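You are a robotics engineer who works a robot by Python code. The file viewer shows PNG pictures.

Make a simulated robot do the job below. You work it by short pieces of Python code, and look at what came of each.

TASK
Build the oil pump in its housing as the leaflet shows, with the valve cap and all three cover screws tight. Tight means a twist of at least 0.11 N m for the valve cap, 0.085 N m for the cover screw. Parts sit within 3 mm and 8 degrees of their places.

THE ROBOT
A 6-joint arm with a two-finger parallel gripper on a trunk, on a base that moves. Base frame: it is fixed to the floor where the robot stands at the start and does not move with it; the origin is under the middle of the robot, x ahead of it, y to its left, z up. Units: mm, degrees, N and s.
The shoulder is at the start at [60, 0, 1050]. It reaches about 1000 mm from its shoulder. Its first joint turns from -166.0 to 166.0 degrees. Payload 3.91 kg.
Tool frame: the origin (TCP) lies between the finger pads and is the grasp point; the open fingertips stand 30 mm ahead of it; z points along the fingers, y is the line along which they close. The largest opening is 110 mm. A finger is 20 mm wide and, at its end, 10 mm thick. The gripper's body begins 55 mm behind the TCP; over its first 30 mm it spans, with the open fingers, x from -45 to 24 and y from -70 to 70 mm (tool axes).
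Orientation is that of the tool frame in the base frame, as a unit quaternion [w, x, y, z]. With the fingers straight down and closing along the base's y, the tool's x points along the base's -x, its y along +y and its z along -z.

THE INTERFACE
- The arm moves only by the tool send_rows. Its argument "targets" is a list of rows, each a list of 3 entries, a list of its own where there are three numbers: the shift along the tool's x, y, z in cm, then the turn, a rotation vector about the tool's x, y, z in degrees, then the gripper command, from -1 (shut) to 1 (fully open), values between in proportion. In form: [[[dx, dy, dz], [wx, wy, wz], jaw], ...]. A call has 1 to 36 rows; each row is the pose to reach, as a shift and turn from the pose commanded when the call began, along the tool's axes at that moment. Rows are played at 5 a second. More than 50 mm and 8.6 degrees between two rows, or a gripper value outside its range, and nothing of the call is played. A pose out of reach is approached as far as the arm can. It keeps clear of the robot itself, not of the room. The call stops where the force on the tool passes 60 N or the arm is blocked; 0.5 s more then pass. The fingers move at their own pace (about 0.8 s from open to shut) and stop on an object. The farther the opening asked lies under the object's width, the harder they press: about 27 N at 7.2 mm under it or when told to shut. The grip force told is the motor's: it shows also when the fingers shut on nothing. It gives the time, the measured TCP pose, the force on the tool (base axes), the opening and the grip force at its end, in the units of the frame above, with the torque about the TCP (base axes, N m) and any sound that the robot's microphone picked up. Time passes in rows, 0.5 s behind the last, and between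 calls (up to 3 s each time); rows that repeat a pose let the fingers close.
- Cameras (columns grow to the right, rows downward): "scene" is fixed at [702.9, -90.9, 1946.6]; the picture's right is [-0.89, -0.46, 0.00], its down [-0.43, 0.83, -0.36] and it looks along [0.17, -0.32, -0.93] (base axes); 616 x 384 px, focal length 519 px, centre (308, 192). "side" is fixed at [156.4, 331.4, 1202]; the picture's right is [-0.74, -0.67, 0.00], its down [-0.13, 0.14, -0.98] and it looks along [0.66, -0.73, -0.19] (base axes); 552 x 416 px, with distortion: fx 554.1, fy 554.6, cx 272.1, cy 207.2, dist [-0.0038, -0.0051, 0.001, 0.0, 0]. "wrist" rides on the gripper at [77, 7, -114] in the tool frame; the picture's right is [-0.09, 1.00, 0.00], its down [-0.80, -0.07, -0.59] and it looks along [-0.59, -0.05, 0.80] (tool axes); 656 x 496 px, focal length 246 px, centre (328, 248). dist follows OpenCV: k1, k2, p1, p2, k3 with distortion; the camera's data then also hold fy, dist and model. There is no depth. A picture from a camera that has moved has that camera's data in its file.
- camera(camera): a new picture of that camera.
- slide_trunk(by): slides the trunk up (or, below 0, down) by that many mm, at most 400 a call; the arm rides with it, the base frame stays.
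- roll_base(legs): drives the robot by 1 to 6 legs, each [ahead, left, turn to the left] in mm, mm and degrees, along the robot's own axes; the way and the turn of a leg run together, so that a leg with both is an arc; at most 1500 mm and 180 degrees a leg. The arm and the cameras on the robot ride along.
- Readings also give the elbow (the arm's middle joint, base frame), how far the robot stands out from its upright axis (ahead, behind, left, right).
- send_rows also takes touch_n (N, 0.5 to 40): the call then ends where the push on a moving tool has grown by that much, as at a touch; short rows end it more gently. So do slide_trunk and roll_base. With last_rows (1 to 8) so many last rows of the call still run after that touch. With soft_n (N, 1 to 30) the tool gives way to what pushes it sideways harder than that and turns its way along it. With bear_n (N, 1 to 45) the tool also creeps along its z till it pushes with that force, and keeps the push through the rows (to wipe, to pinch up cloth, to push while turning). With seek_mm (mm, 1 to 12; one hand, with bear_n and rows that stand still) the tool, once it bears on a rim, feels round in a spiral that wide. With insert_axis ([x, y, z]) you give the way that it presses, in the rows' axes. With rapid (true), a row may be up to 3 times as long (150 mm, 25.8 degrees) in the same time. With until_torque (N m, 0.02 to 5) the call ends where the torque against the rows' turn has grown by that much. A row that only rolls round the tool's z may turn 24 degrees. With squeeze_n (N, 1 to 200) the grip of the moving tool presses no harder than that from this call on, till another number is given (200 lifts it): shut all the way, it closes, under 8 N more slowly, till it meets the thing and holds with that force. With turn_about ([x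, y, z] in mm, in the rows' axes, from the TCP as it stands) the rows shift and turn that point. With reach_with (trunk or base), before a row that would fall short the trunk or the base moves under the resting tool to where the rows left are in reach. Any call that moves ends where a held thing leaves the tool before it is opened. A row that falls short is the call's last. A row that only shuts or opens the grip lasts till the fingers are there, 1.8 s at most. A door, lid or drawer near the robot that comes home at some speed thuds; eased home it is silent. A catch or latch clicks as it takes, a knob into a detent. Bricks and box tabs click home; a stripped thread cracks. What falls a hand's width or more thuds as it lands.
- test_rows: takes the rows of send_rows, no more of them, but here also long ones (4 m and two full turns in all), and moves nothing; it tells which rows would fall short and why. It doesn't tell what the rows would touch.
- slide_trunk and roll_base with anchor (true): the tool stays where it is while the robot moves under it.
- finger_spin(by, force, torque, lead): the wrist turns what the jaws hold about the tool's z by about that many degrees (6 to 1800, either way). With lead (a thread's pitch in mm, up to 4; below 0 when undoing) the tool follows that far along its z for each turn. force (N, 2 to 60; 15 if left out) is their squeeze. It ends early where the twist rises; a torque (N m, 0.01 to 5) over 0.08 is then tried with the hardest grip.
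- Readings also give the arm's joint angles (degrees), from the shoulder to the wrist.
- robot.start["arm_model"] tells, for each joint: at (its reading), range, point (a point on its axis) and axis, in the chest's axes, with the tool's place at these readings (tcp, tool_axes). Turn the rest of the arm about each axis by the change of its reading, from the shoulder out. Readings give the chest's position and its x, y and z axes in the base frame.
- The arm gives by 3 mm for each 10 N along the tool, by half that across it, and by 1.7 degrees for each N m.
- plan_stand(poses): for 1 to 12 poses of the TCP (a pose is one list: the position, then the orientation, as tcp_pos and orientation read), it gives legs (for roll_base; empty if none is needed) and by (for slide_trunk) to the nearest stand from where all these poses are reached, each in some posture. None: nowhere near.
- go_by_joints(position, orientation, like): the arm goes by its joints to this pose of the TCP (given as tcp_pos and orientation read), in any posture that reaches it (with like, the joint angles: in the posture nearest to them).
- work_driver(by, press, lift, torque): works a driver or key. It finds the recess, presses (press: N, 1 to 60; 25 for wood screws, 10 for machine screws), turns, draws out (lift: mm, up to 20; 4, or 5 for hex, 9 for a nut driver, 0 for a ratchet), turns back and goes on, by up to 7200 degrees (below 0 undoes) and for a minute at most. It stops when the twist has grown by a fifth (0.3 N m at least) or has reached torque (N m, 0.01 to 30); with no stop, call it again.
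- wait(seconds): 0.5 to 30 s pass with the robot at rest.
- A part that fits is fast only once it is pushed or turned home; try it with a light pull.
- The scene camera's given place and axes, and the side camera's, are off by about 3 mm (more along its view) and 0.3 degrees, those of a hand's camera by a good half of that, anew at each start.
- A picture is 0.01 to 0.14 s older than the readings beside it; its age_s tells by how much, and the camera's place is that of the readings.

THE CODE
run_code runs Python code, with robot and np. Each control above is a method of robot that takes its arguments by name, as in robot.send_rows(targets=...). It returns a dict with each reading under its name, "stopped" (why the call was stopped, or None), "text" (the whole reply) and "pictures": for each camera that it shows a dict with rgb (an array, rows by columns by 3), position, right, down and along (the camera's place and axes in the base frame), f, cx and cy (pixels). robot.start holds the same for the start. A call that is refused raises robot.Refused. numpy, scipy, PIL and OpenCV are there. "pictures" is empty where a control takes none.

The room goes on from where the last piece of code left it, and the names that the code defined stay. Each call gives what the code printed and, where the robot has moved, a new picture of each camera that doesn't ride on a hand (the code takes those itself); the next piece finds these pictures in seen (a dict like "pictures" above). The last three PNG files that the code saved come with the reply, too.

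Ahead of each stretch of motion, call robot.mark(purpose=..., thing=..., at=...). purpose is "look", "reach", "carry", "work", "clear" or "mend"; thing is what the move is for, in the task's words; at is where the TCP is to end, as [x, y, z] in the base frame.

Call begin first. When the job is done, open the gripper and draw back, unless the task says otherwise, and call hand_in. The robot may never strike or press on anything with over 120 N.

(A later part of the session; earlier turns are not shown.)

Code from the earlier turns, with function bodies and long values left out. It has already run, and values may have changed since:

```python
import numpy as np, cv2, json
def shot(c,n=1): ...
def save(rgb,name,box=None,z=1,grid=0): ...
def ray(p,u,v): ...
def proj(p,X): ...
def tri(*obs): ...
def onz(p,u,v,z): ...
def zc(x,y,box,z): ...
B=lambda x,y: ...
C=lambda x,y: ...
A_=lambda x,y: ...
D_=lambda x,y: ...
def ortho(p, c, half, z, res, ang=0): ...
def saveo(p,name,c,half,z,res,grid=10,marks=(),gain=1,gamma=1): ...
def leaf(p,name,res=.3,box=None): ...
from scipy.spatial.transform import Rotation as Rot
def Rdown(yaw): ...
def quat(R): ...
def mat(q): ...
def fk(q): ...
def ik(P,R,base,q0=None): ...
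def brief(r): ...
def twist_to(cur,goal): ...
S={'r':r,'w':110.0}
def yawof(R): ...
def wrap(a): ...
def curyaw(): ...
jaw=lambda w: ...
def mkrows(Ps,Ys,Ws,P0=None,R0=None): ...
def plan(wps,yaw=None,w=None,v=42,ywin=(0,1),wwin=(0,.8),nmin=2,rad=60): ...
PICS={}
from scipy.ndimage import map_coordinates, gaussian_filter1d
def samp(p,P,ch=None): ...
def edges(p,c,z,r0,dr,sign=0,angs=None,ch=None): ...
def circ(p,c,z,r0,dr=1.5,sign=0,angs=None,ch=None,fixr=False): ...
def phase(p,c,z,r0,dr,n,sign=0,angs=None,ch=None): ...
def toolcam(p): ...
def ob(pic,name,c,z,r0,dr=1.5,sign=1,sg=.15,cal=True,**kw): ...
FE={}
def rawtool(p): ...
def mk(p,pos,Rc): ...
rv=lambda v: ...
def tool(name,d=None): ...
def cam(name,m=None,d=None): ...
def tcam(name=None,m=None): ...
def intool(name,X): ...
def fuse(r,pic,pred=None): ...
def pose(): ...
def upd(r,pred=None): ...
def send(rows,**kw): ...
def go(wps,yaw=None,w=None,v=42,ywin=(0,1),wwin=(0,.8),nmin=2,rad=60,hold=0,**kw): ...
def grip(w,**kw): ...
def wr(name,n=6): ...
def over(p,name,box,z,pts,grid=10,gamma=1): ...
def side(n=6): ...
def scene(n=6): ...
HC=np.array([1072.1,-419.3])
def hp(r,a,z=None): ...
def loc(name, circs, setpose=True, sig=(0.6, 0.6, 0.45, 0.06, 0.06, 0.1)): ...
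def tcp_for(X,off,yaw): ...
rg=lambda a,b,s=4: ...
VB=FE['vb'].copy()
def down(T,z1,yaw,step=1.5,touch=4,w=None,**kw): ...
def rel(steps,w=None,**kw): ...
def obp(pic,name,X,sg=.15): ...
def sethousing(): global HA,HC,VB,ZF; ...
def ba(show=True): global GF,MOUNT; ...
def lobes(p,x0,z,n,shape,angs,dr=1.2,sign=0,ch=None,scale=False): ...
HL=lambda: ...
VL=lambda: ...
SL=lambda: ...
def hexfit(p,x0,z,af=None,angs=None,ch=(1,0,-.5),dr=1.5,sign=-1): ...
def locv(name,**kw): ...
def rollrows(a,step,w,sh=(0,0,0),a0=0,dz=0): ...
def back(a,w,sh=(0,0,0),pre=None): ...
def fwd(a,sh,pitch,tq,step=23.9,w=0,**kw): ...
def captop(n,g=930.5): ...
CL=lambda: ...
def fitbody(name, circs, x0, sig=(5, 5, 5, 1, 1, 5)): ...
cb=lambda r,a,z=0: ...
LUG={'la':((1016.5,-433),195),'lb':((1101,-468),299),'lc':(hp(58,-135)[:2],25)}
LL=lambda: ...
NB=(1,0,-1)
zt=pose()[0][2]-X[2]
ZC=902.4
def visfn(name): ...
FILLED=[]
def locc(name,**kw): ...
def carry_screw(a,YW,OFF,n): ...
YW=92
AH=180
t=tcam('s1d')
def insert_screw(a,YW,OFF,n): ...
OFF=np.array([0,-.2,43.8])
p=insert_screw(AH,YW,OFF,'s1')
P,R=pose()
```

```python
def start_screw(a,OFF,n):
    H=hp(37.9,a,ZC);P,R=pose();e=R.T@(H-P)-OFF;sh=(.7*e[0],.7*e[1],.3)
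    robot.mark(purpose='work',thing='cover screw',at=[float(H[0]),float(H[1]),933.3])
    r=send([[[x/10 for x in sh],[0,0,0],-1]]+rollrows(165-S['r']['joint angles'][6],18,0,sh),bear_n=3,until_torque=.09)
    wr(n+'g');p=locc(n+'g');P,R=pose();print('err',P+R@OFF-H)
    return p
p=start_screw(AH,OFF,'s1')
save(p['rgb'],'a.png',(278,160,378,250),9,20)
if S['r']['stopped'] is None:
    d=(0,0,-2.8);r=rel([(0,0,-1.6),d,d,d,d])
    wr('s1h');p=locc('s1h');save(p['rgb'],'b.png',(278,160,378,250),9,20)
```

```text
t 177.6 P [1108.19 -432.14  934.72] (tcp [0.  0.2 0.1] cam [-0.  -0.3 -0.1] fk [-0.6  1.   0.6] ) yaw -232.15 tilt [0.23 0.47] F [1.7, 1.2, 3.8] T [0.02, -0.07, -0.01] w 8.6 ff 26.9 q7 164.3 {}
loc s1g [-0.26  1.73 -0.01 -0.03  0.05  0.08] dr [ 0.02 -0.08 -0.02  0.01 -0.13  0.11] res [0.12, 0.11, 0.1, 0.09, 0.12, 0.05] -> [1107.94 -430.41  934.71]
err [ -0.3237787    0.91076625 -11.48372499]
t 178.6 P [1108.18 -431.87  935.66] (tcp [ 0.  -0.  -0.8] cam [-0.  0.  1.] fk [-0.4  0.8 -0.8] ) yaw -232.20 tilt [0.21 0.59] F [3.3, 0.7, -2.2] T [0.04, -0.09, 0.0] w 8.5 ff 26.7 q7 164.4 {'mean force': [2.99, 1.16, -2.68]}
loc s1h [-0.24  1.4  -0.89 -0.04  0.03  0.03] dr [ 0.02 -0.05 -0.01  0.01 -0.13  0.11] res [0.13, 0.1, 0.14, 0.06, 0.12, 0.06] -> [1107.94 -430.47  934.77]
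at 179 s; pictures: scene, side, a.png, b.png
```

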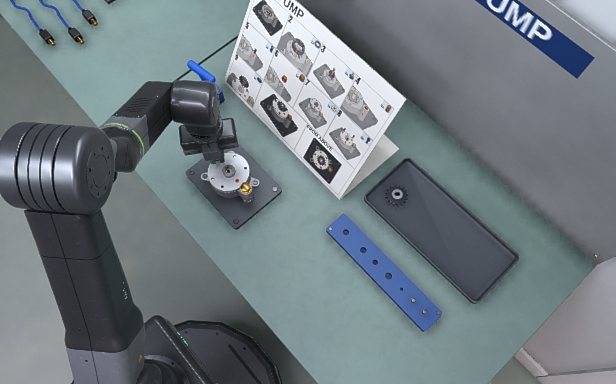

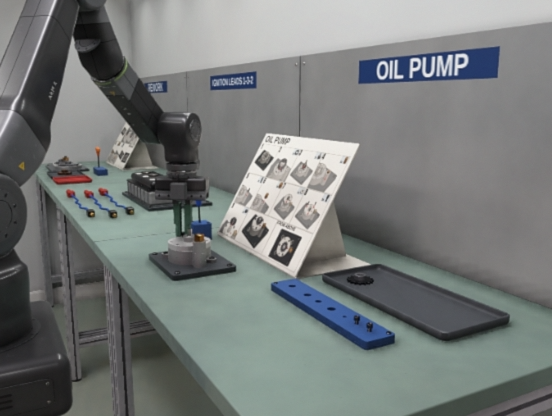

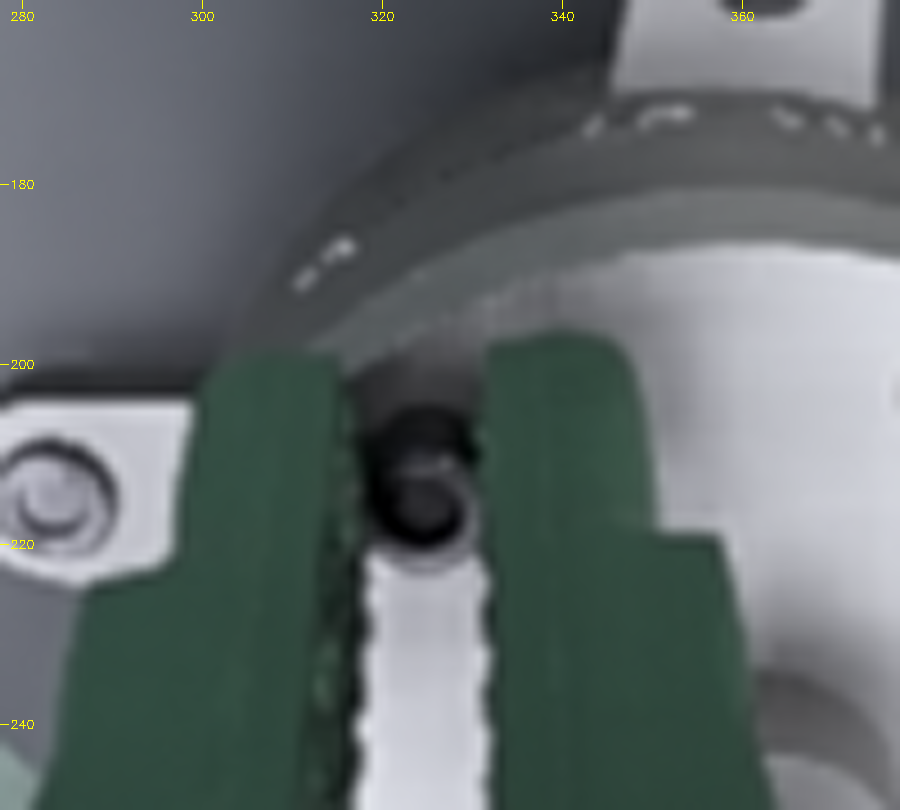

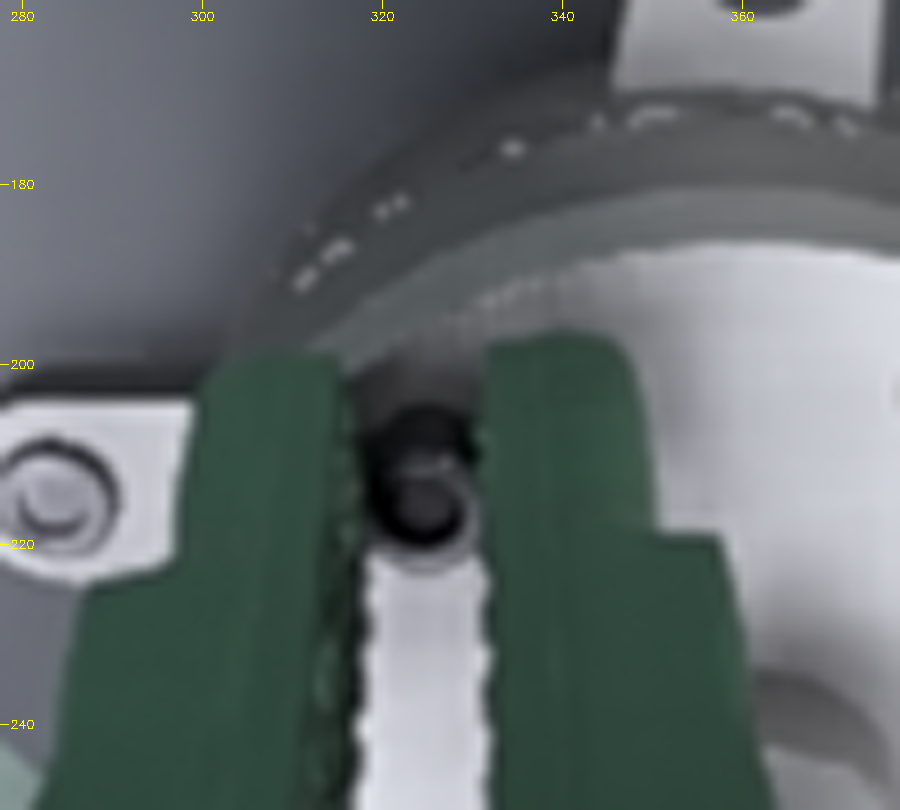

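```python
def headtop(n,a,g):
    q=cam(n);y=yawof(tool(n)[1]);H=hp(37.9,a,ZC)
    for it in range(2):
        c=circ(q,H,g,4.7,1.3,1,angs=np.arange(y-60,y+61,5),fixr=True)
        d=H[:2]-q['position'][:2];u=d/np.linalg.norm(d);off=(c[:2]-H[:2])@u
        g=g+off*(q['position'][2]-g)/(np.linalg.norm(d)+off)
    return round(float(g-ZC),2)
def fwd2(a,T,pitch,tq,step=23.9,w=0,**kw):
    P,R=pose();row=mkrows([T],[curyaw()],[S['w']])[0];rows=[]
    if np.linalg.norm(row[0])<.045 and np.linalg.norm(row[1])<.35: row=[[0,0,0],[0,0,0],row[2]]
    else: rows.append(row)
    rows.append([row[0],row[1],jaw(w)]);R1=rv(row[1]);n=int(np.ceil(a/step))
    for i in range(1,n+1):
        rows.append([(np.array(row[0])+R1@[0,0,pitch*a*i/n/3600]).tolist(),Rot.from_matrix(R1@rv([0,0,a*i/n])).as_rotvec(degrees=True).tolist(),jaw(w)])
    return send(rows,until_torque=tq,**kw)
ST={'k':0,'ims':[]}
def stroke(a,pre=None,z=934.3,tq=.06,step=23.5):
    ST['k']+=1;n='st%d'%ST['k'];H=hp(37.9,a,ZC+5)
    back(S['r']['joint angles'][6]+160,14,pre=pre)
    wr(n,3);p=locc(n);P,R=pose();e=R.T@(H-P);h=headtop(n,a,ZC+ST.get('h',9));ST['h']=h;print('   axis in tool',e.round(2),'HEAD',h)
    ST['ims'].append(p['rgb'][190:232,305:345])
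    T=tcp_for(H,[0,0,z-H[2]],0)
    r=fwd2(325,T,.8,tq,step);return r
r=stroke(AH,pre=(0,0,1.0))
if r['stopped'] is None: r=stroke(AH)
if r['stopped'] is None: r=stroke(AH)
save(np.hstack(ST['ims']),'a.png',None,10)
```

```text
t 182.7 P [1108.16 -431.82  935.96] (tcp [-0.2 -0.4 -0.7] cam [0.2 0.5 0.9] fk [-0.6 -0.1 -0.2] ) yaw 92.57 tilt [0.07 0.27] F [0.5, -0.4, 0.1] T [-0.03, -0.01, 0.0] w 13.7 ff 0.0 q7 -160.1 {}
loc st1 [ 0.23  1.   -0.54 -0.17  0.04  0.  ] dr [ 0.   -0.05  0.    0.07  0.19] res [0.11, 0.1, 0.05, 0.07, 0.1] -> [1108.4  -430.82  935.41]
   axis in tool [ 0.1  -0.14 28.01] HEAD 7.13
t 185.6 P [1108.22 -431.13  934.16] (tcp [-0.  -0.4 -0.1] cam [0.  0.5 0.1] fk [-0.1  0.7  0. ] ) yaw -87.41 tilt [-0.18  0.31] F [-1.6, 0.3, 0.3] T [0.02, 0.01, 0.03] w 9.0 ff 27.6 q7 20.2 {'stopped': 'stopped in row 12: the torque grew by the amount asked; the commanded pose is now the measured one', 'stopped in row 12': 'the torque grew by the amount asked; the commanded pose is now the measured one'}
at 186 s; pictures: scene, side, a.png
```

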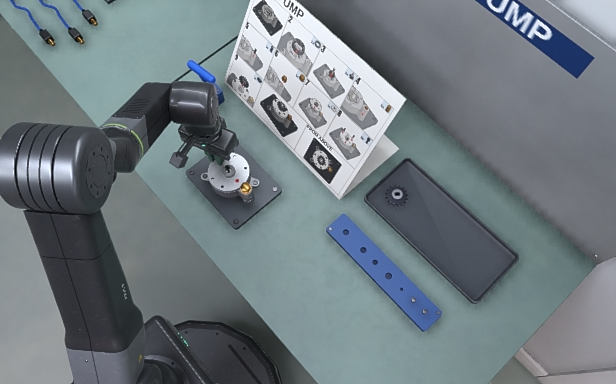

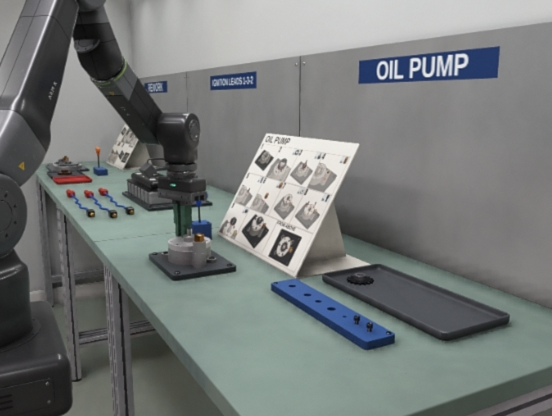

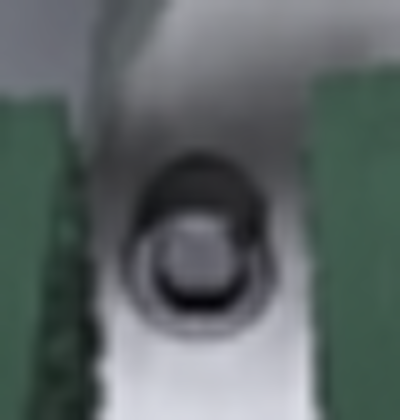

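```python
wr('st1b');p=locc('st1b');H=hp(37.9,AH,ZC)
save(np.vstack([np.hstack([saveo(cam(n),None,H,(11,11),z,.06,5,marks=[(*H[:2],r_)],gamma=.7) for z,r_ in ((ZC+9.3,4.75),(ZC+4.3,4.75),(ZC,3))]) for n in ('st1','st1b')]),'a.png')
save(p['rgb'],'b.png',(258,140,398,270),7,20)
for n in('s1f','s1g','st1','st1b'):
    q=cam(n);d=H[:2]-q['position'][:2];u=d/np.linalg.norm(d);s=np.arange(-10,8,.5);print(n,samp(q,np.c_[H[:2]+s[:,None]*u,np.full(len(s),ZC+9)]).round())
```

```text
loc st1b [ 0.32  0.62 -0.56 -0.04 -0.05 -0.07] dr [-0.1   0.04 -0.01  0.32  0.19  0.19] res [0.06, 0.1, 0.07, 0.08, 0.06, 0.06] -> [1108.54 -430.52  933.59]
s1f [ 83.  81.  82.  82.  64.  37.  26.  36.  44.  41.  39.  38.  40.  42.  45.  51.  64.  80.  92.  96.  95.  96. 100.  97.  75.  40.  15.  17.  43.  75.  98.
 112. 137. 180. 202. 202.]
s1g [ 64.  62.  60.  58.  49.  31.  25.  26.  27.  25.  25.  32.  44.  56.  69.  72.  50.  38.  40.  43.  44.  43.  40.  33.  18.   5.   8.  39.  86. 126. 133.
 135. 163. 180. 182. 181.]
st1 [ 86.  82.  81.  76.  57.  37.  33.  41.  44.  42.  40.  39.  58.  95. 125. 123. 109. 102. 101. 101. 102. 103.  95.  74.  43.  14.  20.  71. 121. 139. 135.
 156. 185. 198. 202. 203.]
st1b [ 73.  73.  73.  67.  49.  37.  34.  35.  33.  36.  50.  71.  81.  69.  45.  23.  15.  16.  16.  17.  17.  15.   9.   6.  11.  23.  30.  36.  55.  90. 125.
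 143. 148. 149. 147. 147.]
at 186 s; pictures: a.png, b.png
```

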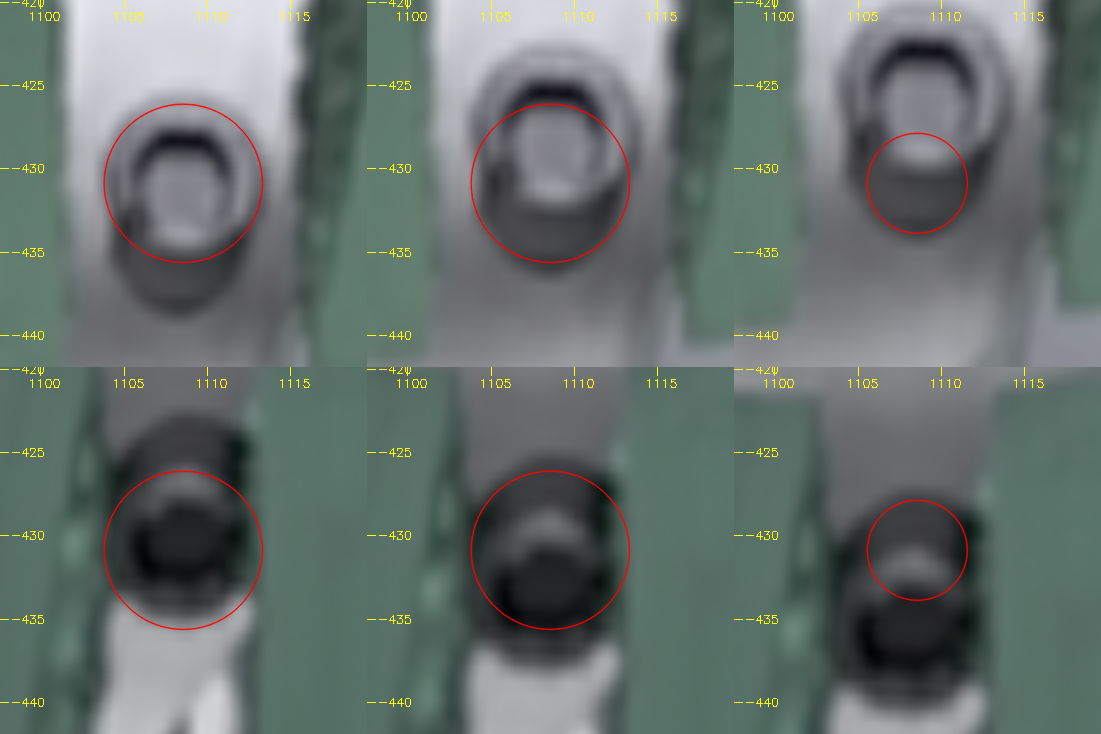

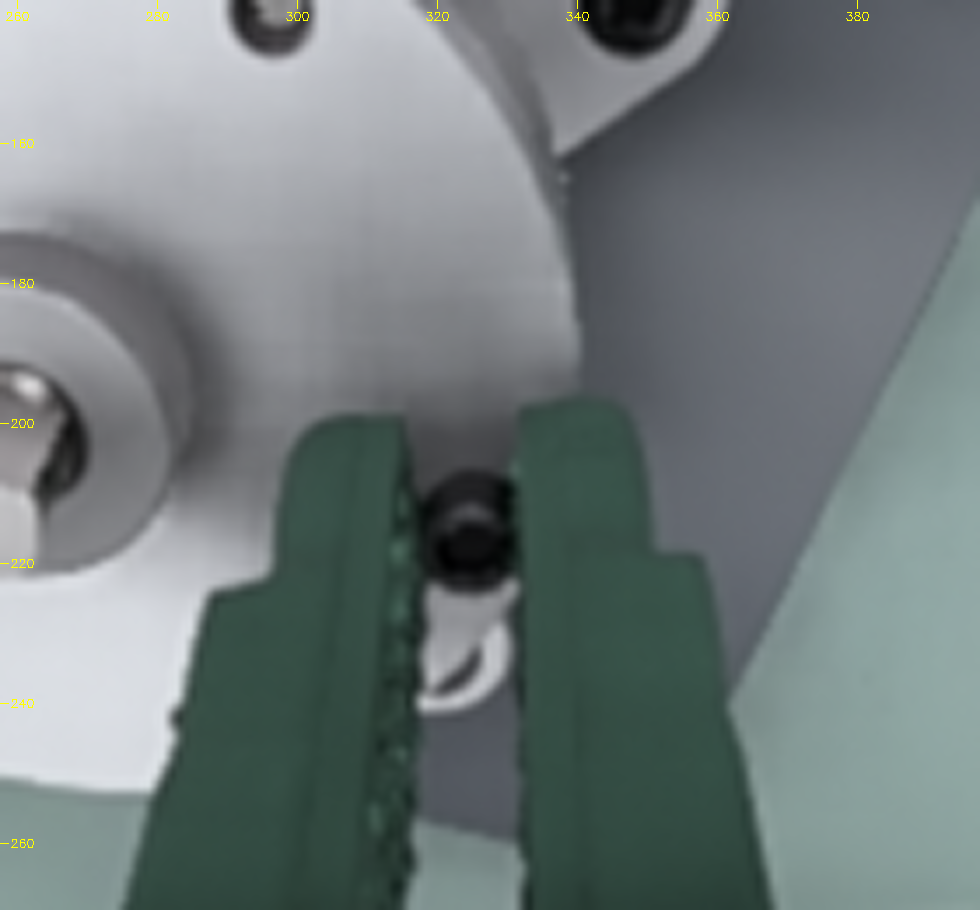

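```python
def headtop(n,a,g=None):
    q=cam(n);H=hp(37.9,a,ZC);d=H[:2]-q['position'][:2];u=d/np.linalg.norm(d);v=np.array([-u[1],u[0]]);s=np.arange(-12,9,.05)
    I=np.mean([samp(q,np.c_[H[:2]+s[:,None]*u+k*v,np.full(len(s),ZC+9)]) for k in(-.7,0,.7)],0)
    bg=np.median(I[s>7.5]);far=s[np.where(I<bg*.85)[0].max()]
    g=gaussian_filter1d(I,4,order=1);m=(s>-11.5)&(s<-6);near=s[m][g[m].argmin()]
    k=(q['position'][2]-ZC-9)/np.linalg.norm(d)
    return round(float(9+(far-5.3)*k*.93),2),round(float(9+(near+7.8)*k*1.08),2)
def stroke(a,pre=None,z=934.5,tq=.085,step=23.5):
    ST['k']+=1;n='st%d'%ST['k'];H=hp(37.9,a,ZC+5)
    back(S['r']['joint angles'][6]+160,14,pre=pre)
    wr(n,3);p=locc(n);P,R=pose();e=R.T@(H-P);h=headtop(n,a);ST['h']=h;print('   axis in tool',e.round(2),'HEAD',h)
    ST['ims'].append(p['rgb'][190:232,305:345])
    return fwd2(325,np.r_[H[:2],z],.8,tq,step)
print(headtop('s1f',AH),headtop('st1',AH))
r=send(rollrows(144,23.5,0,dz=.3),until_torque=.085)
for i in range(3):
    if r['stopped'] is None: r=stroke(AH)
save(np.hstack(ST['ims']),'a.png',None,9)
```

```text
(10.77, 9.0) (9.66, 8.71)
t 187.3 P [1108.87 -431.64  934.38] (tcp [0. 0. 0.] cam [-0.  -0.1 -0. ] fk [-0.2 -0.  -1.1] ) yaw -231.36 tilt [0.13 0.29] F [1.1, -1.0, 0.1] T [-0.03, -0.05, 0.01] w 8.9 ff 26.9 q7 163.9 {}
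t 191.2 P [1108.5  -431.78  934.6 ] (tcp [-0.4 -0.1 -0. ] cam [0.5 0.1 0. ] fk [-0.8  1.3 -0.8] ) yaw 92.77 tilt [-0.2  0.2] F [0.5, 0.9, 1.0] T [0.01, 0.03, -0.02] w 13.8 ff 0.1 q7 -159.9 {}
loc st2 [-0.53  2.12 -0.59 -0.18  0.02 -0.04] dr [ 0.   -0.02 -0.    0.07  0.23] res [0.1, 0.08, 0.04, 0.12, 0.13] -> [1107.97 -429.66  934.01]
   axis in tool [ 1.24 -0.63 26.6 ] HEAD (8.92, 9.1)
t 193.8 P [1107.82 -431.67  934.  ] (tcp [ 0.2 -0.4  0.1] cam [-0.2  0.6 -0.1] fk [-0.4  0.9 -0.3] ) yaw -24.51 tilt [-0.2   0.41] F [-0.1, 0.7, 0.2] T [0.04, 0.02, -0.01] w 8.4 ff 26.9 q7 -42.8 {'stopped': 'stopped in row 8: the torque grew by the amount asked; the commanded pose is now the measured one', 'stopped in row 8': 'the torque grew by the amount asked; the commanded pose is now the measured one'}
at 194 s; pictures: scene, side, a.png
```

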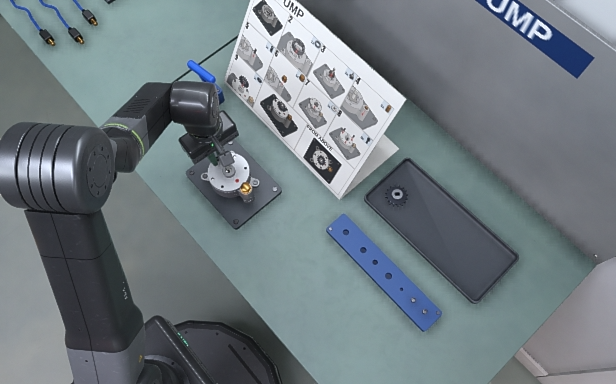

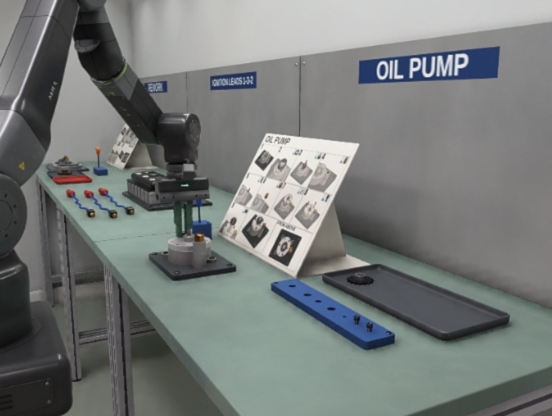

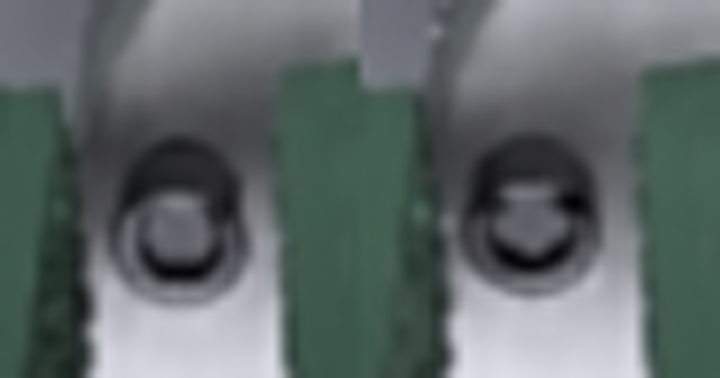

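```python
for z in (902.4,903.0,903.6):
    ZC=z;print('ZC',z)
    for n in('s1d','s1f','s1g','st1b','st2'): locc(n,setpose=False)
```

```text
ZC 902.4
loc s1d [-0.04  1.08  0.12 -0.11 -0.   -0.07] dr [-0.   -0.    0.   -0.01  0.18 -0.08] res [0.1, 0.1, 0.05, 0.05, 0.13, 0.03] -> [1109.04 -429.68  956.1 ]
loc s1f [ 0.19 -0.07 -1.31 -0.13  0.06 -0.03] dr [ 0.01 -0.04 -0.    0.09  0.2 ] res [0.11, 0.09, 0.05, 0.08, 0.1] -> [1108.57 -430.1   935.76]
loc s1g [-0.25  1.73 -0.01 -0.03  0.06  0.07] dr [ 0.02 -0.08 -0.02  0.01 -0.13  0.1 ] res [0.13, 0.13, 0.09, 0.09, 0.12, 0.05] -> [1107.94 -430.41  934.71]
loc st1b [ 0.32  0.62 -0.57 -0.05 -0.04 -0.06] dr [-0.1   0.04 -0.    0.32  0.19  0.19] res [0.05, 0.1, 0.05, 0.08, 0.05, 0.06] -> [1108.54 -430.51  933.59]
loc st2 [-0.54  2.12 -0.6  -0.19  0.02 -0.04] dr [ 0.   -0.02 -0.    0.07  0.23] res [0.1, 0.08, 0.04, 0.12, 0.1] -> [1107.97 -429.66  934.  ]
ZC 903.0
loc s1d [-0.13  1.15  0.72 -0.17 -0.08 -0.05] dr [-0.01  0.03 -0.01 -0.01  0.18 -0.06] res [0.09, 0.08, 0.05, 0.06, 0.13, 0.06] -> [1108.95 -429.62  956.7 ]
loc s1f [ 0.15  0.04 -0.75 -0.27 -0.02 -0.02] dr [-0.01  0.01 -0.01  0.08  0.2 ] res [0.09, 0.07, 0.09, 0.07, 0.1] -> [1108.52 -429.99  936.32]
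loc s1g [-0.28  1.82  0.42 -0.2   0.01  0.03] dr [ 0.01 -0.02 -0.03  0.03 -0.12  0.1 ] res [0.11, 0.15, 0.07, 0.08, 0.07, 0.05] -> [1107.91 -430.32  935.15]
loc st1b [ 0.32  0.63 -0.04 -0.04 -0.01 -0.03] dr [-0.11  0.04 -0.01  0.31  0.19  0.18] res [0.06, 0.05, 0.05, 0.06, 0.04, 0.05] -> [1108.55 -430.5   934.12]
loc st2 [-0.6   2.26 -0.13 -0.34 -0.04 -0.02] dr [-0.02  0.02 -0.01  0.07  0.22] res [0.09, 0.09, 0.05, 0.08, 0.11] -> [1107.91 -429.52  934.47]
ZC 903.6
loc s1d [-0.27  1.19  1.48 -0.24 -0.24 -0.06] dr [-0.03  0.06 -0.   -0.02  0.18 -0.05] res [0.08, 0.15, 0.1, 0.07, 0.1, 0.06] -> [1108.81 -429.58  957.46]
loc s1f [ 0.06  0.16 -0.24 -0.44 -0.11 -0.02] dr [-0.03  0.04 -0.01  0.08  0.2 ] res [0.12, 0.1, 0.09, 0.07, 0.1] -> [1108.44 -429.87  936.83]
loc s1g [-0.25  1.91  0.94 -0.39 -0.02 -0.01] dr [-0.    0.01 -0.03  0.08 -0.12  0.09] res [0.11, 0.15, 0.12, 0.08, 0.07, 0.06] -> [1107.94 -430.23  935.66]
loc st1b [ 0.34  0.64  0.51 -0.03  0.01  0.  ] dr [-0.11  0.03 -0.    0.29  0.19  0.19] res [0.06, 0.05, 0.04, 0.06, 0.05, 0.05] -> [1108.56 -430.49  934.67]
loc st2 [-0.7   2.43  0.29 -0.57 -0.15 -0.04] dr [-0.05  0.05 -0.01  0.07  0.23] res [0.1, 0.12, 0.09, 0.08, 0.12] -> [1107.81 -429.35  934.9 ]
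at 194 s; pictures: none, as the robot has not moved
```

```python
ZC=902.9;wr('st2b')
for n in('s1d','s1f','s1g','st1','st1b','st2','st2b'):
    vis=visfn(n)
    arc=lambda c,r,angs:[a for a in angs if vis(c+[r*np.cos(np.radians(a)),r*np.sin(np.radians(a)),0])]
    cs=[(FE[k],9,-1,arc(FE[k],9,rg(LUG[k][1]-75,LUG[k][1]+76,5)),0) for k in LUG];cs=[c for c in cs if len(c[3])>8]
    q=loc(n,cs,setpose=False)
    print('    cover',circ(q,HC,ZC,45.9,1.5,-1,angs=arc(hp(0,0,ZC),45.9,rg(-150,-75,3)+rg(-45,12,3)+rg(40,140,3)))-[*HC,0,0],np.degrees(tool(n)[1][:2,2]).round(2),headtop(n,AH))
saveo(cam('st2b'),'b.png',HC,(55,50),ZC,.12,10,marks=[(*HC,45.9)]+[(*hp(37.9,a)[:2],3.1) for a in(60,120,180,-105,-60)])
```

```text
loc s1d [-0.03  0.92  0.18  0.    0.01 -0.01] dr [0.02 0.01] res [0.07, 0.04] -> [1109.05 -429.85  956.16]
    cover [-0.07043897 -0.23616342 45.83        0.05      ] [-0.06  0.04] (14.21, 10.46)
loc s1f [ 0.08 -0.32 -0.91 -0.01 -0.01  0.  ] dr [0.02 0.01] res [0.07, 0.06] -> [1108.46 -430.34  936.16]
    cover [-0.18043897 -0.21616342 45.9         0.04      ] [-0.08  0.03] (10.34, 8.51)
loc s1g [-0.34  1.5   0.32  0.01 -0.01  0.08] dr [-0.    0.01  0.01] res [0.05, 0.04, 0.09] -> [1107.86 -430.64  935.04]
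    cover [-0.12043897 -0.21616342 45.92        0.1       ] [0.25 0.48] (9.33, 8.62)
loc st1 [ 0.1   0.73 -0.31  0.   -0.01  0.04] dr [0.01 0.02] res [0.05, 0.03] -> [1108.27 -431.09  935.65]
    cover [-0.22043897 -0.28616342 45.85        0.05      ] [0.08 0.27] (9.08, 8.05)
loc st1b [ 0.31  0.44 -0.07  0.   -0.   -0.  ] dr [0.01] res [0.04] -> [1108.53 -430.69  934.09]
    cover [-0.12043897 -0.21616342 45.77        0.05      ] [-0.18  0.31] (8.67, 8.71)
loc st2 [-0.6   1.85 -0.38  0.   -0.01  0.  ] dr [0.02 0.01] res [0.06, 0.04] -> [1107.91 -429.93  934.22]
    cover [-0.11043897 -0.24616342 45.89        0.05      ] [-0.2  0.2] (8.26, 8.43)
loc st2b [ 0.06  0.89  0.25  0.01 -0.   -0.02] dr [0. 0.] res [0.05, 0.05] -> [1107.87 -430.79  934.25]
    cover [-0.11043897 -0.27616342 45.9         0.05      ] [-0.2   0.42] (5.37, 8.81)
at 194 s; pictures: b.png
```

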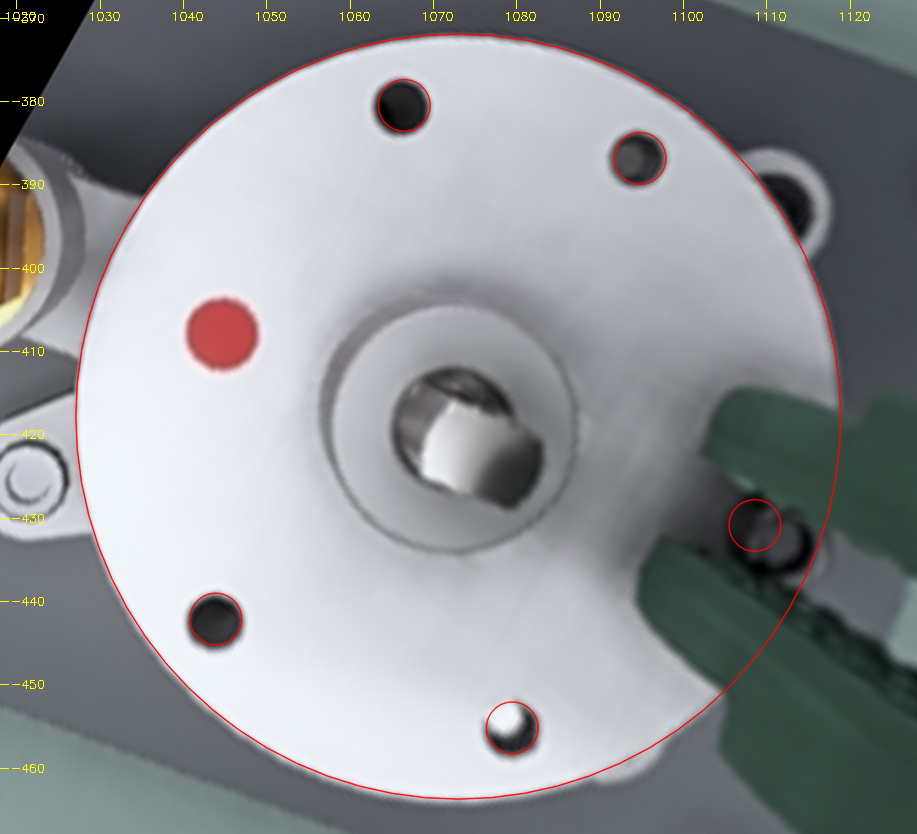

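```python
COFF=np.array([-.13,-.24,0])
def locc(name,**kw):
    vis=visfn(name)
    def arc(c,r,angs): return [a for a in angs if vis(c+[r*np.cos(np.radians(a)),r*np.sin(np.radians(a)),0])]
    cs=[(FE[k],9,-1,arc(FE[k],9,rg(LUG[k][1]-75,LUG[k][1]+76,4)),0) for k in LUG]
    cs+=[(hp(0,0,ZC)+COFF,45.88,-1,arc(hp(0,0,ZC),45.9,rg(-150,-75,6)+rg(-45,12,6)+rg(40,140,6)),0)]
    cs+=[(hp(37.9,a+.2,ZC)+COFF,3.1,1,arc(hp(37.9,a+.2,ZC),3.1,rg(0,360,30)),1) for a in(60,180,-60) if a not in FILLED]
    return loc(name,[c for c in cs if len(c[3])>8],sig=(.9,.9,.5,.04,.04,.1),**kw)
r=send(rollrows(207,23.5,0,dz=.4),until_torque=.15)
for i in range(3):
    if r['stopped'] is None and r['ft_torque'][2]<.07: r=stroke(AH,z=934.6,tq=.15)
save(np.hstack(ST['ims']),'a.png',None,7)
```

```text
t 196.1 P [1109.4  -431.84  933.01] (tcp [-0.3  0.7 -0.3] cam [ 0.4 -1.   0.4] fk [-0.8  0.2  0.5] ) yaw -231.85 tilt [0.19 0.43] F [4.7, -1.1, -0.3] T [-0.08, -0.11, 0.0] w 8.4 ff 27.5 q7 164.2 {}
t 200.4 P [1109.12 -430.9   933.44] (tcp [ 0.4 -0.3  0.4] cam [-0.5  0.4 -0.4] fk [-1.3 -0.3 -0.4] ) yaw 93.04 tilt [-0.29  0.38] F [0.0, -0.8, 0.0] T [0.02, 0.0, -0.01] w 13.5 ff 0.1 q7 -160.1 {}
loc st3 [-1.    0.34  0.1  -0.01 -0.    0.05] dr [ 0.01  0.01 -0.01  0.05] res [0.04, 0.04, 0.05, 0.1] -> [1108.12 -430.56  933.54]
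   axis in tool [ 0.49 -0.54 25.64] HEAD (7.79, 8.15)
t 204.5 P [1109.03 -431.28  934.21] (tcp [ 0.7 -0.  -0.2] cam [-0.9  0.   0.3] fk [-0.3 -0.  -0.4] ) yaw -232.13 tilt [0.23 0.14] F [0.3, 0.2, -0.3] T [0.03, -0.04, 0.01] w 8.9 ff 27.3 q7 164.6 {}
t 208.4 P [1109.48 -431.07  933.69] (tcp [ 0.4 -0.   0.3] cam [-0.5  0.  -0.4] fk [-1.3 -0.2 -0.2] ) yaw 92.74 tilt [0.14 0.  ] F [0.1, -0.5, 0.5] T [-0.02, -0.04, 0.0] w 13.8 ff 0.0 q7 -160.2 {}
loc st4 [-0.83  0.67  0.1   0.   -0.01 -0.05] dr [ 0.04  0.   -0.01  0.1 ] res [0.06, 0.05, 0.09, 0.07] -> [1108.64 -430.4   933.79]
   axis in tool [ 0.45  0.17 25.89] HEAD (6.86, 7.38)
t 212.8 P [1109.58 -431.47  934.6 ] (tcp [ 0.4 -0.1 -0.3] cam [-0.5  0.2  0.4] fk [-1.6 -0.1 -1.2] ) yaw -232.83 tilt [0.14 0.21] F [2.9, 2.1, -0.1] T [0.01, -0.08, 0.01] w 8.5 ff 27.2 q7 165.3 {}
t 216.7 P [1108.01 -431.56  934.65] (tcp [0.1 0.3 0.5] cam [-0.2 -0.3 -0.6] fk [ 0.4 -0.3 -0.9] ) yaw 92.97 tilt [-0.2   0.11] F [0.1, 0.0, 0.3] T [0.01, 0.0, -0.04] w 13.5 ff 0.0 q7 -160.1 {}
loc st5 [ 0.22  0.21 -0.35 -0.01 -0.02  0.04] dr [ 0.02  0.01 -0.01  0.07] res [0.06, 0.03, 0.06, 0.08] -> [1108.23 -431.35  934.3 ]
   axis in tool [-0.42 -0.44 26.4 ] HEAD (5.99, 6.83)
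t 221.1 P [1108.6  -431.49  934.03] (tcp [-0.4  0.4 -0.2] cam [ 0.5 -0.5  0.3] fk [-0.6  0.6 -0.7] ) yaw -232.22 tilt [ 0.05 -0.29] F [0.5, -1.2, -0.4] T [-0.08, -0.03, 0.02] w 8.8 ff 27.2 q7 165.1 {}
at 221 s; pictures: scene, side, a.png
```

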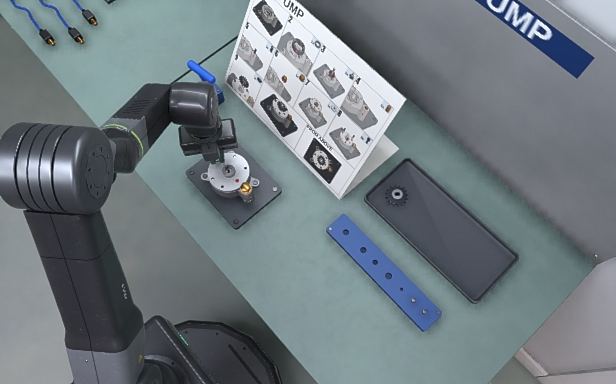

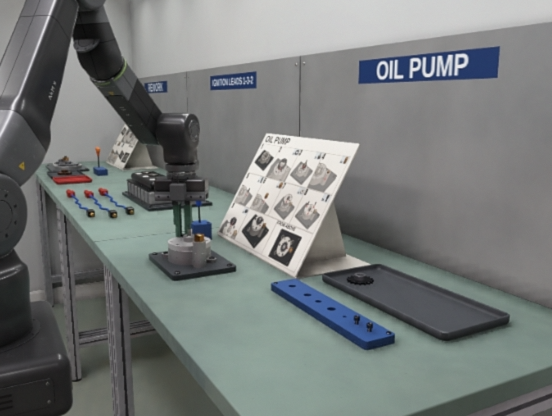

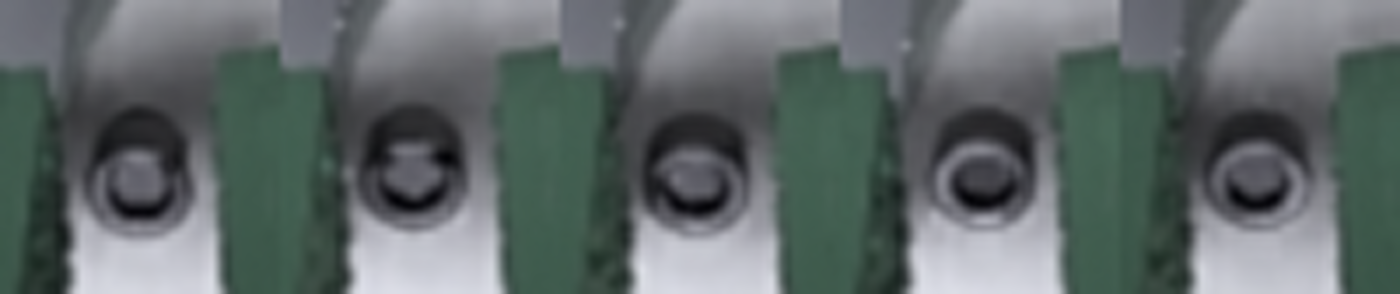

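```python
r=stroke(AH,z=934.4,tq=.13,step=16)
wr('st6b');p=locc('st6b');print(headtop('st6b',AH))
save(np.hstack(ST['ims'][-2:]+[p['rgb'][190:232,305:345]]),'a.png',None,10)
```

```text
t 225.0 P [1107.72 -431.6   933.94] (tcp [ 0.5  0.2 -0. ] cam [-0.7 -0.3  0.1] fk [ 0.3  0.2 -0.8] ) yaw 93.08 tilt [ 0.13 -0.12] F [-0.9, 0.1, 0.1] T [0.03, 0.0, 0.06] w 13.5 ff 0.0 q7 -160.4 {}
loc st6 [ 1.2   0.61 -0.26 -0.   -0.   -0.07] dr [ 0.01  0.01 -0.01  0.04] res [0.03, 0.04, 0.06, 0.08] -> [1108.92 -431.    933.69]
   axis in tool [-0.21  0.41 25.78] HEAD (5.89, 6.34)
t 230.7 P [1107.79 -431.14  933.23] (tcp [0.2 0.1 0.6] cam [-0.3 -0.2 -0.7] fk [ 0.8 -0.4  0.1] ) yaw -232.08 tilt [-0.06  0.08] F [0.2, -0.7, 2.7] T [-0.03, 0.05, 0.06] w 8.8 ff 27.4 q7 164.9 {}
loc st6b [ 0.43  0.55  0.29  0.   -0.02 -0.  ] dr [ 0.01  0.02  0.01 -0.   -0.03] res [0.1, 0.04, 0.06, 0.1, 0.07] -> [1108.22 -430.59  933.52]
(5.4, 6.81)
at 231 s; pictures: scene, side, a.png
```

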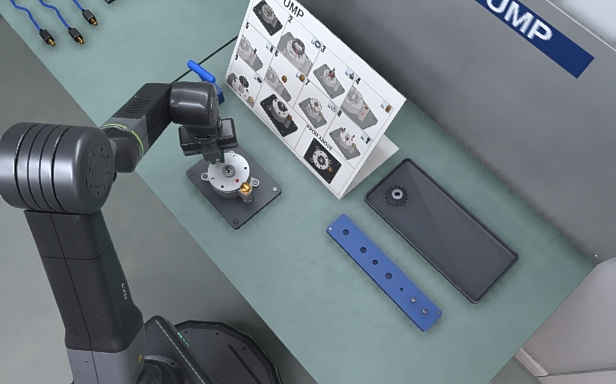

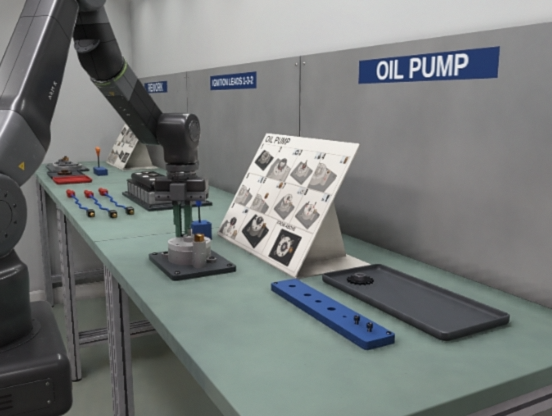

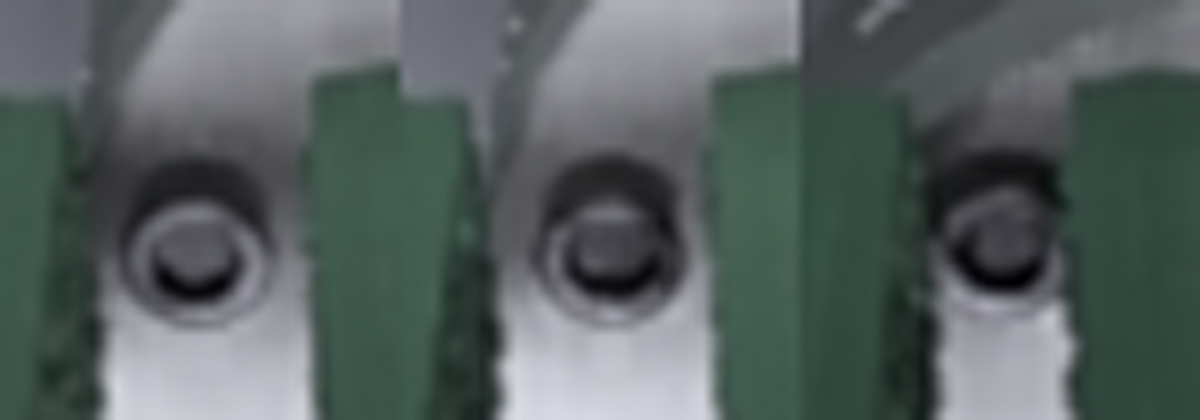

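```python
def to_screw(i,n):
    P,R=pose();robot.mark(purpose='clear',thing='cover screw',at=[float(P[0]),float(P[1]),985])
    grip(15)
    X=FE['s%d'%i];robot.mark(purpose='reach',thing='cover screw',at=[float(X[0]),float(X[1]),897.7])
    Ps,Ys,Ws=plan([(P[0],P[1],1000),(X[0],X[1],975),(X[0],X[1],918)],yaw=30,w=26,ywin=(.0,1),wwin=(.2,.6),rad=35)
    y0=curyaw();N=int(np.ceil(abs(30-y0)/8.4))+2;print('rows',N)
    Ps,_,Ws=plan([(P[0],P[1],1000),(X[0],X[1],975),(X[0],X[1],918)],yaw=y0,w=26,wwin=(.2,.6),rad=35,nmin=N)
    sp=np.ones(N);sp[[0,-1]]=.3;sp[[1,-2]]=.7;Ys=y0+(30-y0)*np.cumsum(sp)/sp.sum()
    rows=mkrows(Ps,Ys,Ws);send(rows+rows[-1:])
    p=wr(n+'a');c=circ(p,X,X[2],4.75,2.5,-1,ch=NB,angs=rg(-60,150,5),fixr=True);print('head',c,X.round(2))
    save(np.hstack([saveo(p,None,X,(12,12),z,.05,5,marks=[(*c[:2],r_)],gamma=.7) for z,r_ in ((X[2],4.75),(863.5,3.3))]),'b.png')
    return c
c=to_screw(1,'s2')
save(side()['rgb'],'c.png',(160,215,220,265),14,10)
```

```text
t 231.7 P [1108.53 -431.69  931.98] (tcp [-0.  -0.   0.1] cam [ 0.   0.  -0.2] fk [-0.   0.3  0.5] ) yaw -232.13 tilt [-0.12  0.17] F [-0.2, 0.1, 1.2] T [0.0, 0.01, 0.01] w 14.7 ff 0.4 q7 165.0 {'mean force': [-0.09, 0.45, 1.53]}
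rows 34
t 239.7 P [ 597.44 -353.81  917.86] (tcp [ 0.2  0.1 -0.2] cam [-0.2 -0.1  0.2] fk [-0.1 -0.5  1.1] ) yaw 29.94 tilt [0.36 0.04] F [-0.2, 0.0, 0.4] T [0.04, 0.0, -0.04] w 24.9 ff 0.0 q7 -155.9 {}
head [ 597.46 -355.12    4.75    0.05] [ 597.51 -354.65  874.74]
at 240 s; pictures: scene, side, b.png, c.png
```

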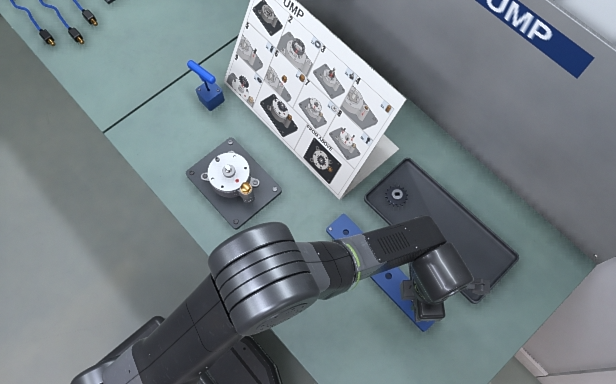

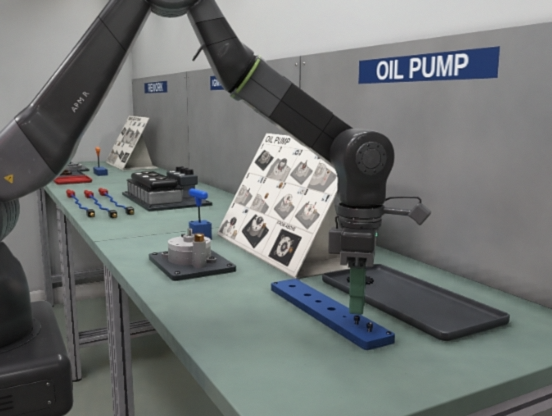

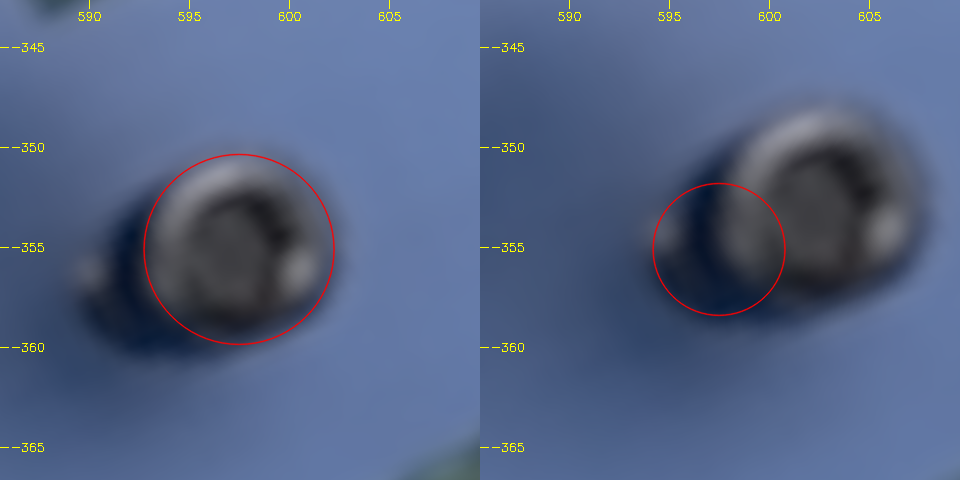

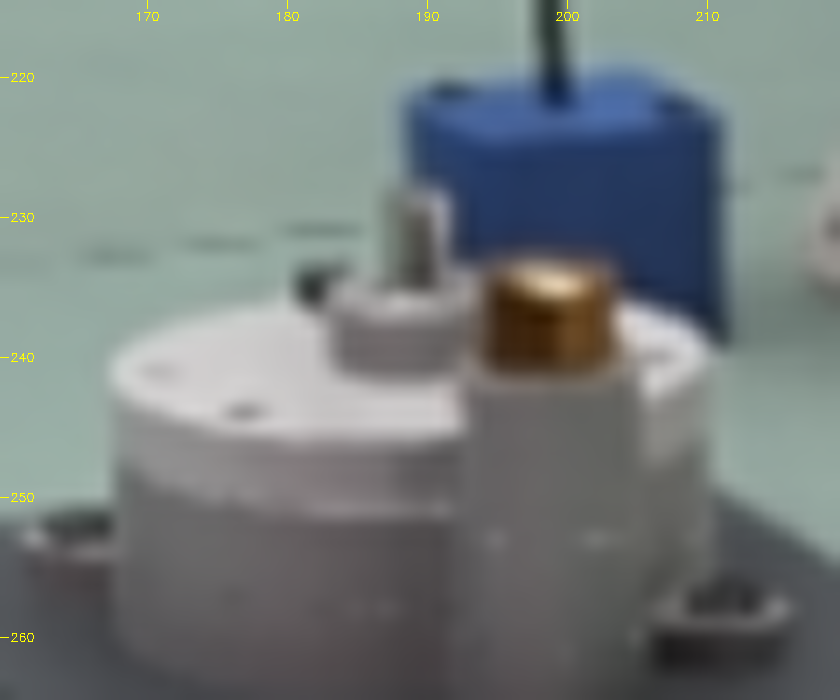

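```python
def pick_screw(c,n,a):
    go([(c[0],c[1],908),(c[0],c[1],897.7)],yaw=30,w=16,v=8,wwin=(0,.6),hold=1)
    wr(n+'b');t=tcam(n+'b');zt=pose()[0][2]-874.74;e=circ(t,(0,0),zt,4.7,1.5,-1,ch=NB,angs=rg(80,281,5),fixr=True);print(zt,e)
    assert np.hypot(*e[:2])<2
    sh=[e[0]*.08,e[1]*.08,0] if np.hypot(*e[:2])>.5 else [0,0,0]
    r=send(([[sh,[0,0,0],jaw(16)]] if any(sh) else [])+[[sh,[0,0,0],-1]]);assert 8<r['grip_width']<9.6
    H=hp(37.9,a);robot.mark(purpose='carry',thing='cover screw',at=[float(H[0]),float(H[1]),936])
def carry_screw(a,YW,OFF,n):
    P,R=pose();T=tcp_for(hp(37.9,a,ZC+12),OFF,YW);y0=curyaw()
    lift=[P+[0,0,z] for z in (2.5,8,17)]
    S['pose']=(lift[-1],R);Ps,Ys,Ws=plan([(P[0],P[1],998),(T[0],T[1],998),T],yaw=YW,ywin=(.05,.85),rad=40,v=42);S['pose']=(P,R)
    rows=mkrows(lift+list(Ps[1:]),[y0]*3+list(Ys[1:]),[0]*(len(Ps)+2));r=send(rows+rows[-1:]);assert r['stopped'] is None
    wr(n);p=locc(n);P,R=pose();print('err',P+R@OFF-hp(37.9,a,ZC))
    t=tcam(n);print('tip',circ(t,(0,0),43.8,2.5,1.2,1,angs=rg(-90,91,6),fixr=True))
    save(np.hstack([saveo(t,None,(2,0),(14,12),z,.05,5,marks=[(0,0,r_)],gamma=.7) for z,r_ in ((22.8,4.7),(43.8,2.5))]),'c.png')
    saveo(p,'b.png',HC,(55,50),ZC,.12,10,marks=[(*HC,45.9)]+[(*hp(37.9,a)[:2],3.1) for a in(60,120,180,-105,-60)])
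    return p
AH=60;YW=86
pick_screw(c,'s2',AH);p=carry_screw(AH,YW,OFF,'s2d')
```

```text
t 240.9 P [ 597.68 -355.54  897.15] (tcp [ 0.  -0.3 -1.1] cam [ 0.5 -0.6  0.3] fk [ 0.1 -0.3 -0. ] ) yaw 29.99 tilt [ 0.04 -0.06] F [-0.1, 0.1, -0.6] T [-0.01, 0.01, 0.0] w 15.8 ff 0.1 q7 -155.6 {}
22.407433537355246 [-0.32  0.53  4.7   0.05]
t 241.8 P [ 597.57 -355.11  897.23] (tcp [-0.4  0.2 -0.2] cam [ 0.2 -0.4  0.5] fk [-1.  -0.7  1.3] ) yaw 29.99 tilt [ 0.06 -0.09] F [-1.3, -0.4, 0.0] T [0.01, 0.0, 0.0] w 8.7 ff 27.2 q7 -155.7 {}
t 246.5 P [1043.76 -440.2   957.93] (tcp [-0.1 -0.   0.2] cam [ 0.1  0.  -0.2] fk [ 1.4 -0.8  0. ] ) yaw 85.86 tilt [-0.17 -0.16] F [0.2, -0.3, -1.4] T [0.02, 0.0, -0.01] w 8.7 ff 27.2 q7 -160.2 {}
loc s2d [ 0.26 -0.45  0.06 -0.   -0.01  0.12] dr [ 0.02  0.02 -0.01] res [0.08, 0.08, 0.09] -> [1044.02 -440.64  957.99]
err [ 0.21596697  1.30953637 11.29128103]
tip [-0.79 -0.68  2.5   0.03]
at 247 s; pictures: scene, side, c.png, b.png
```

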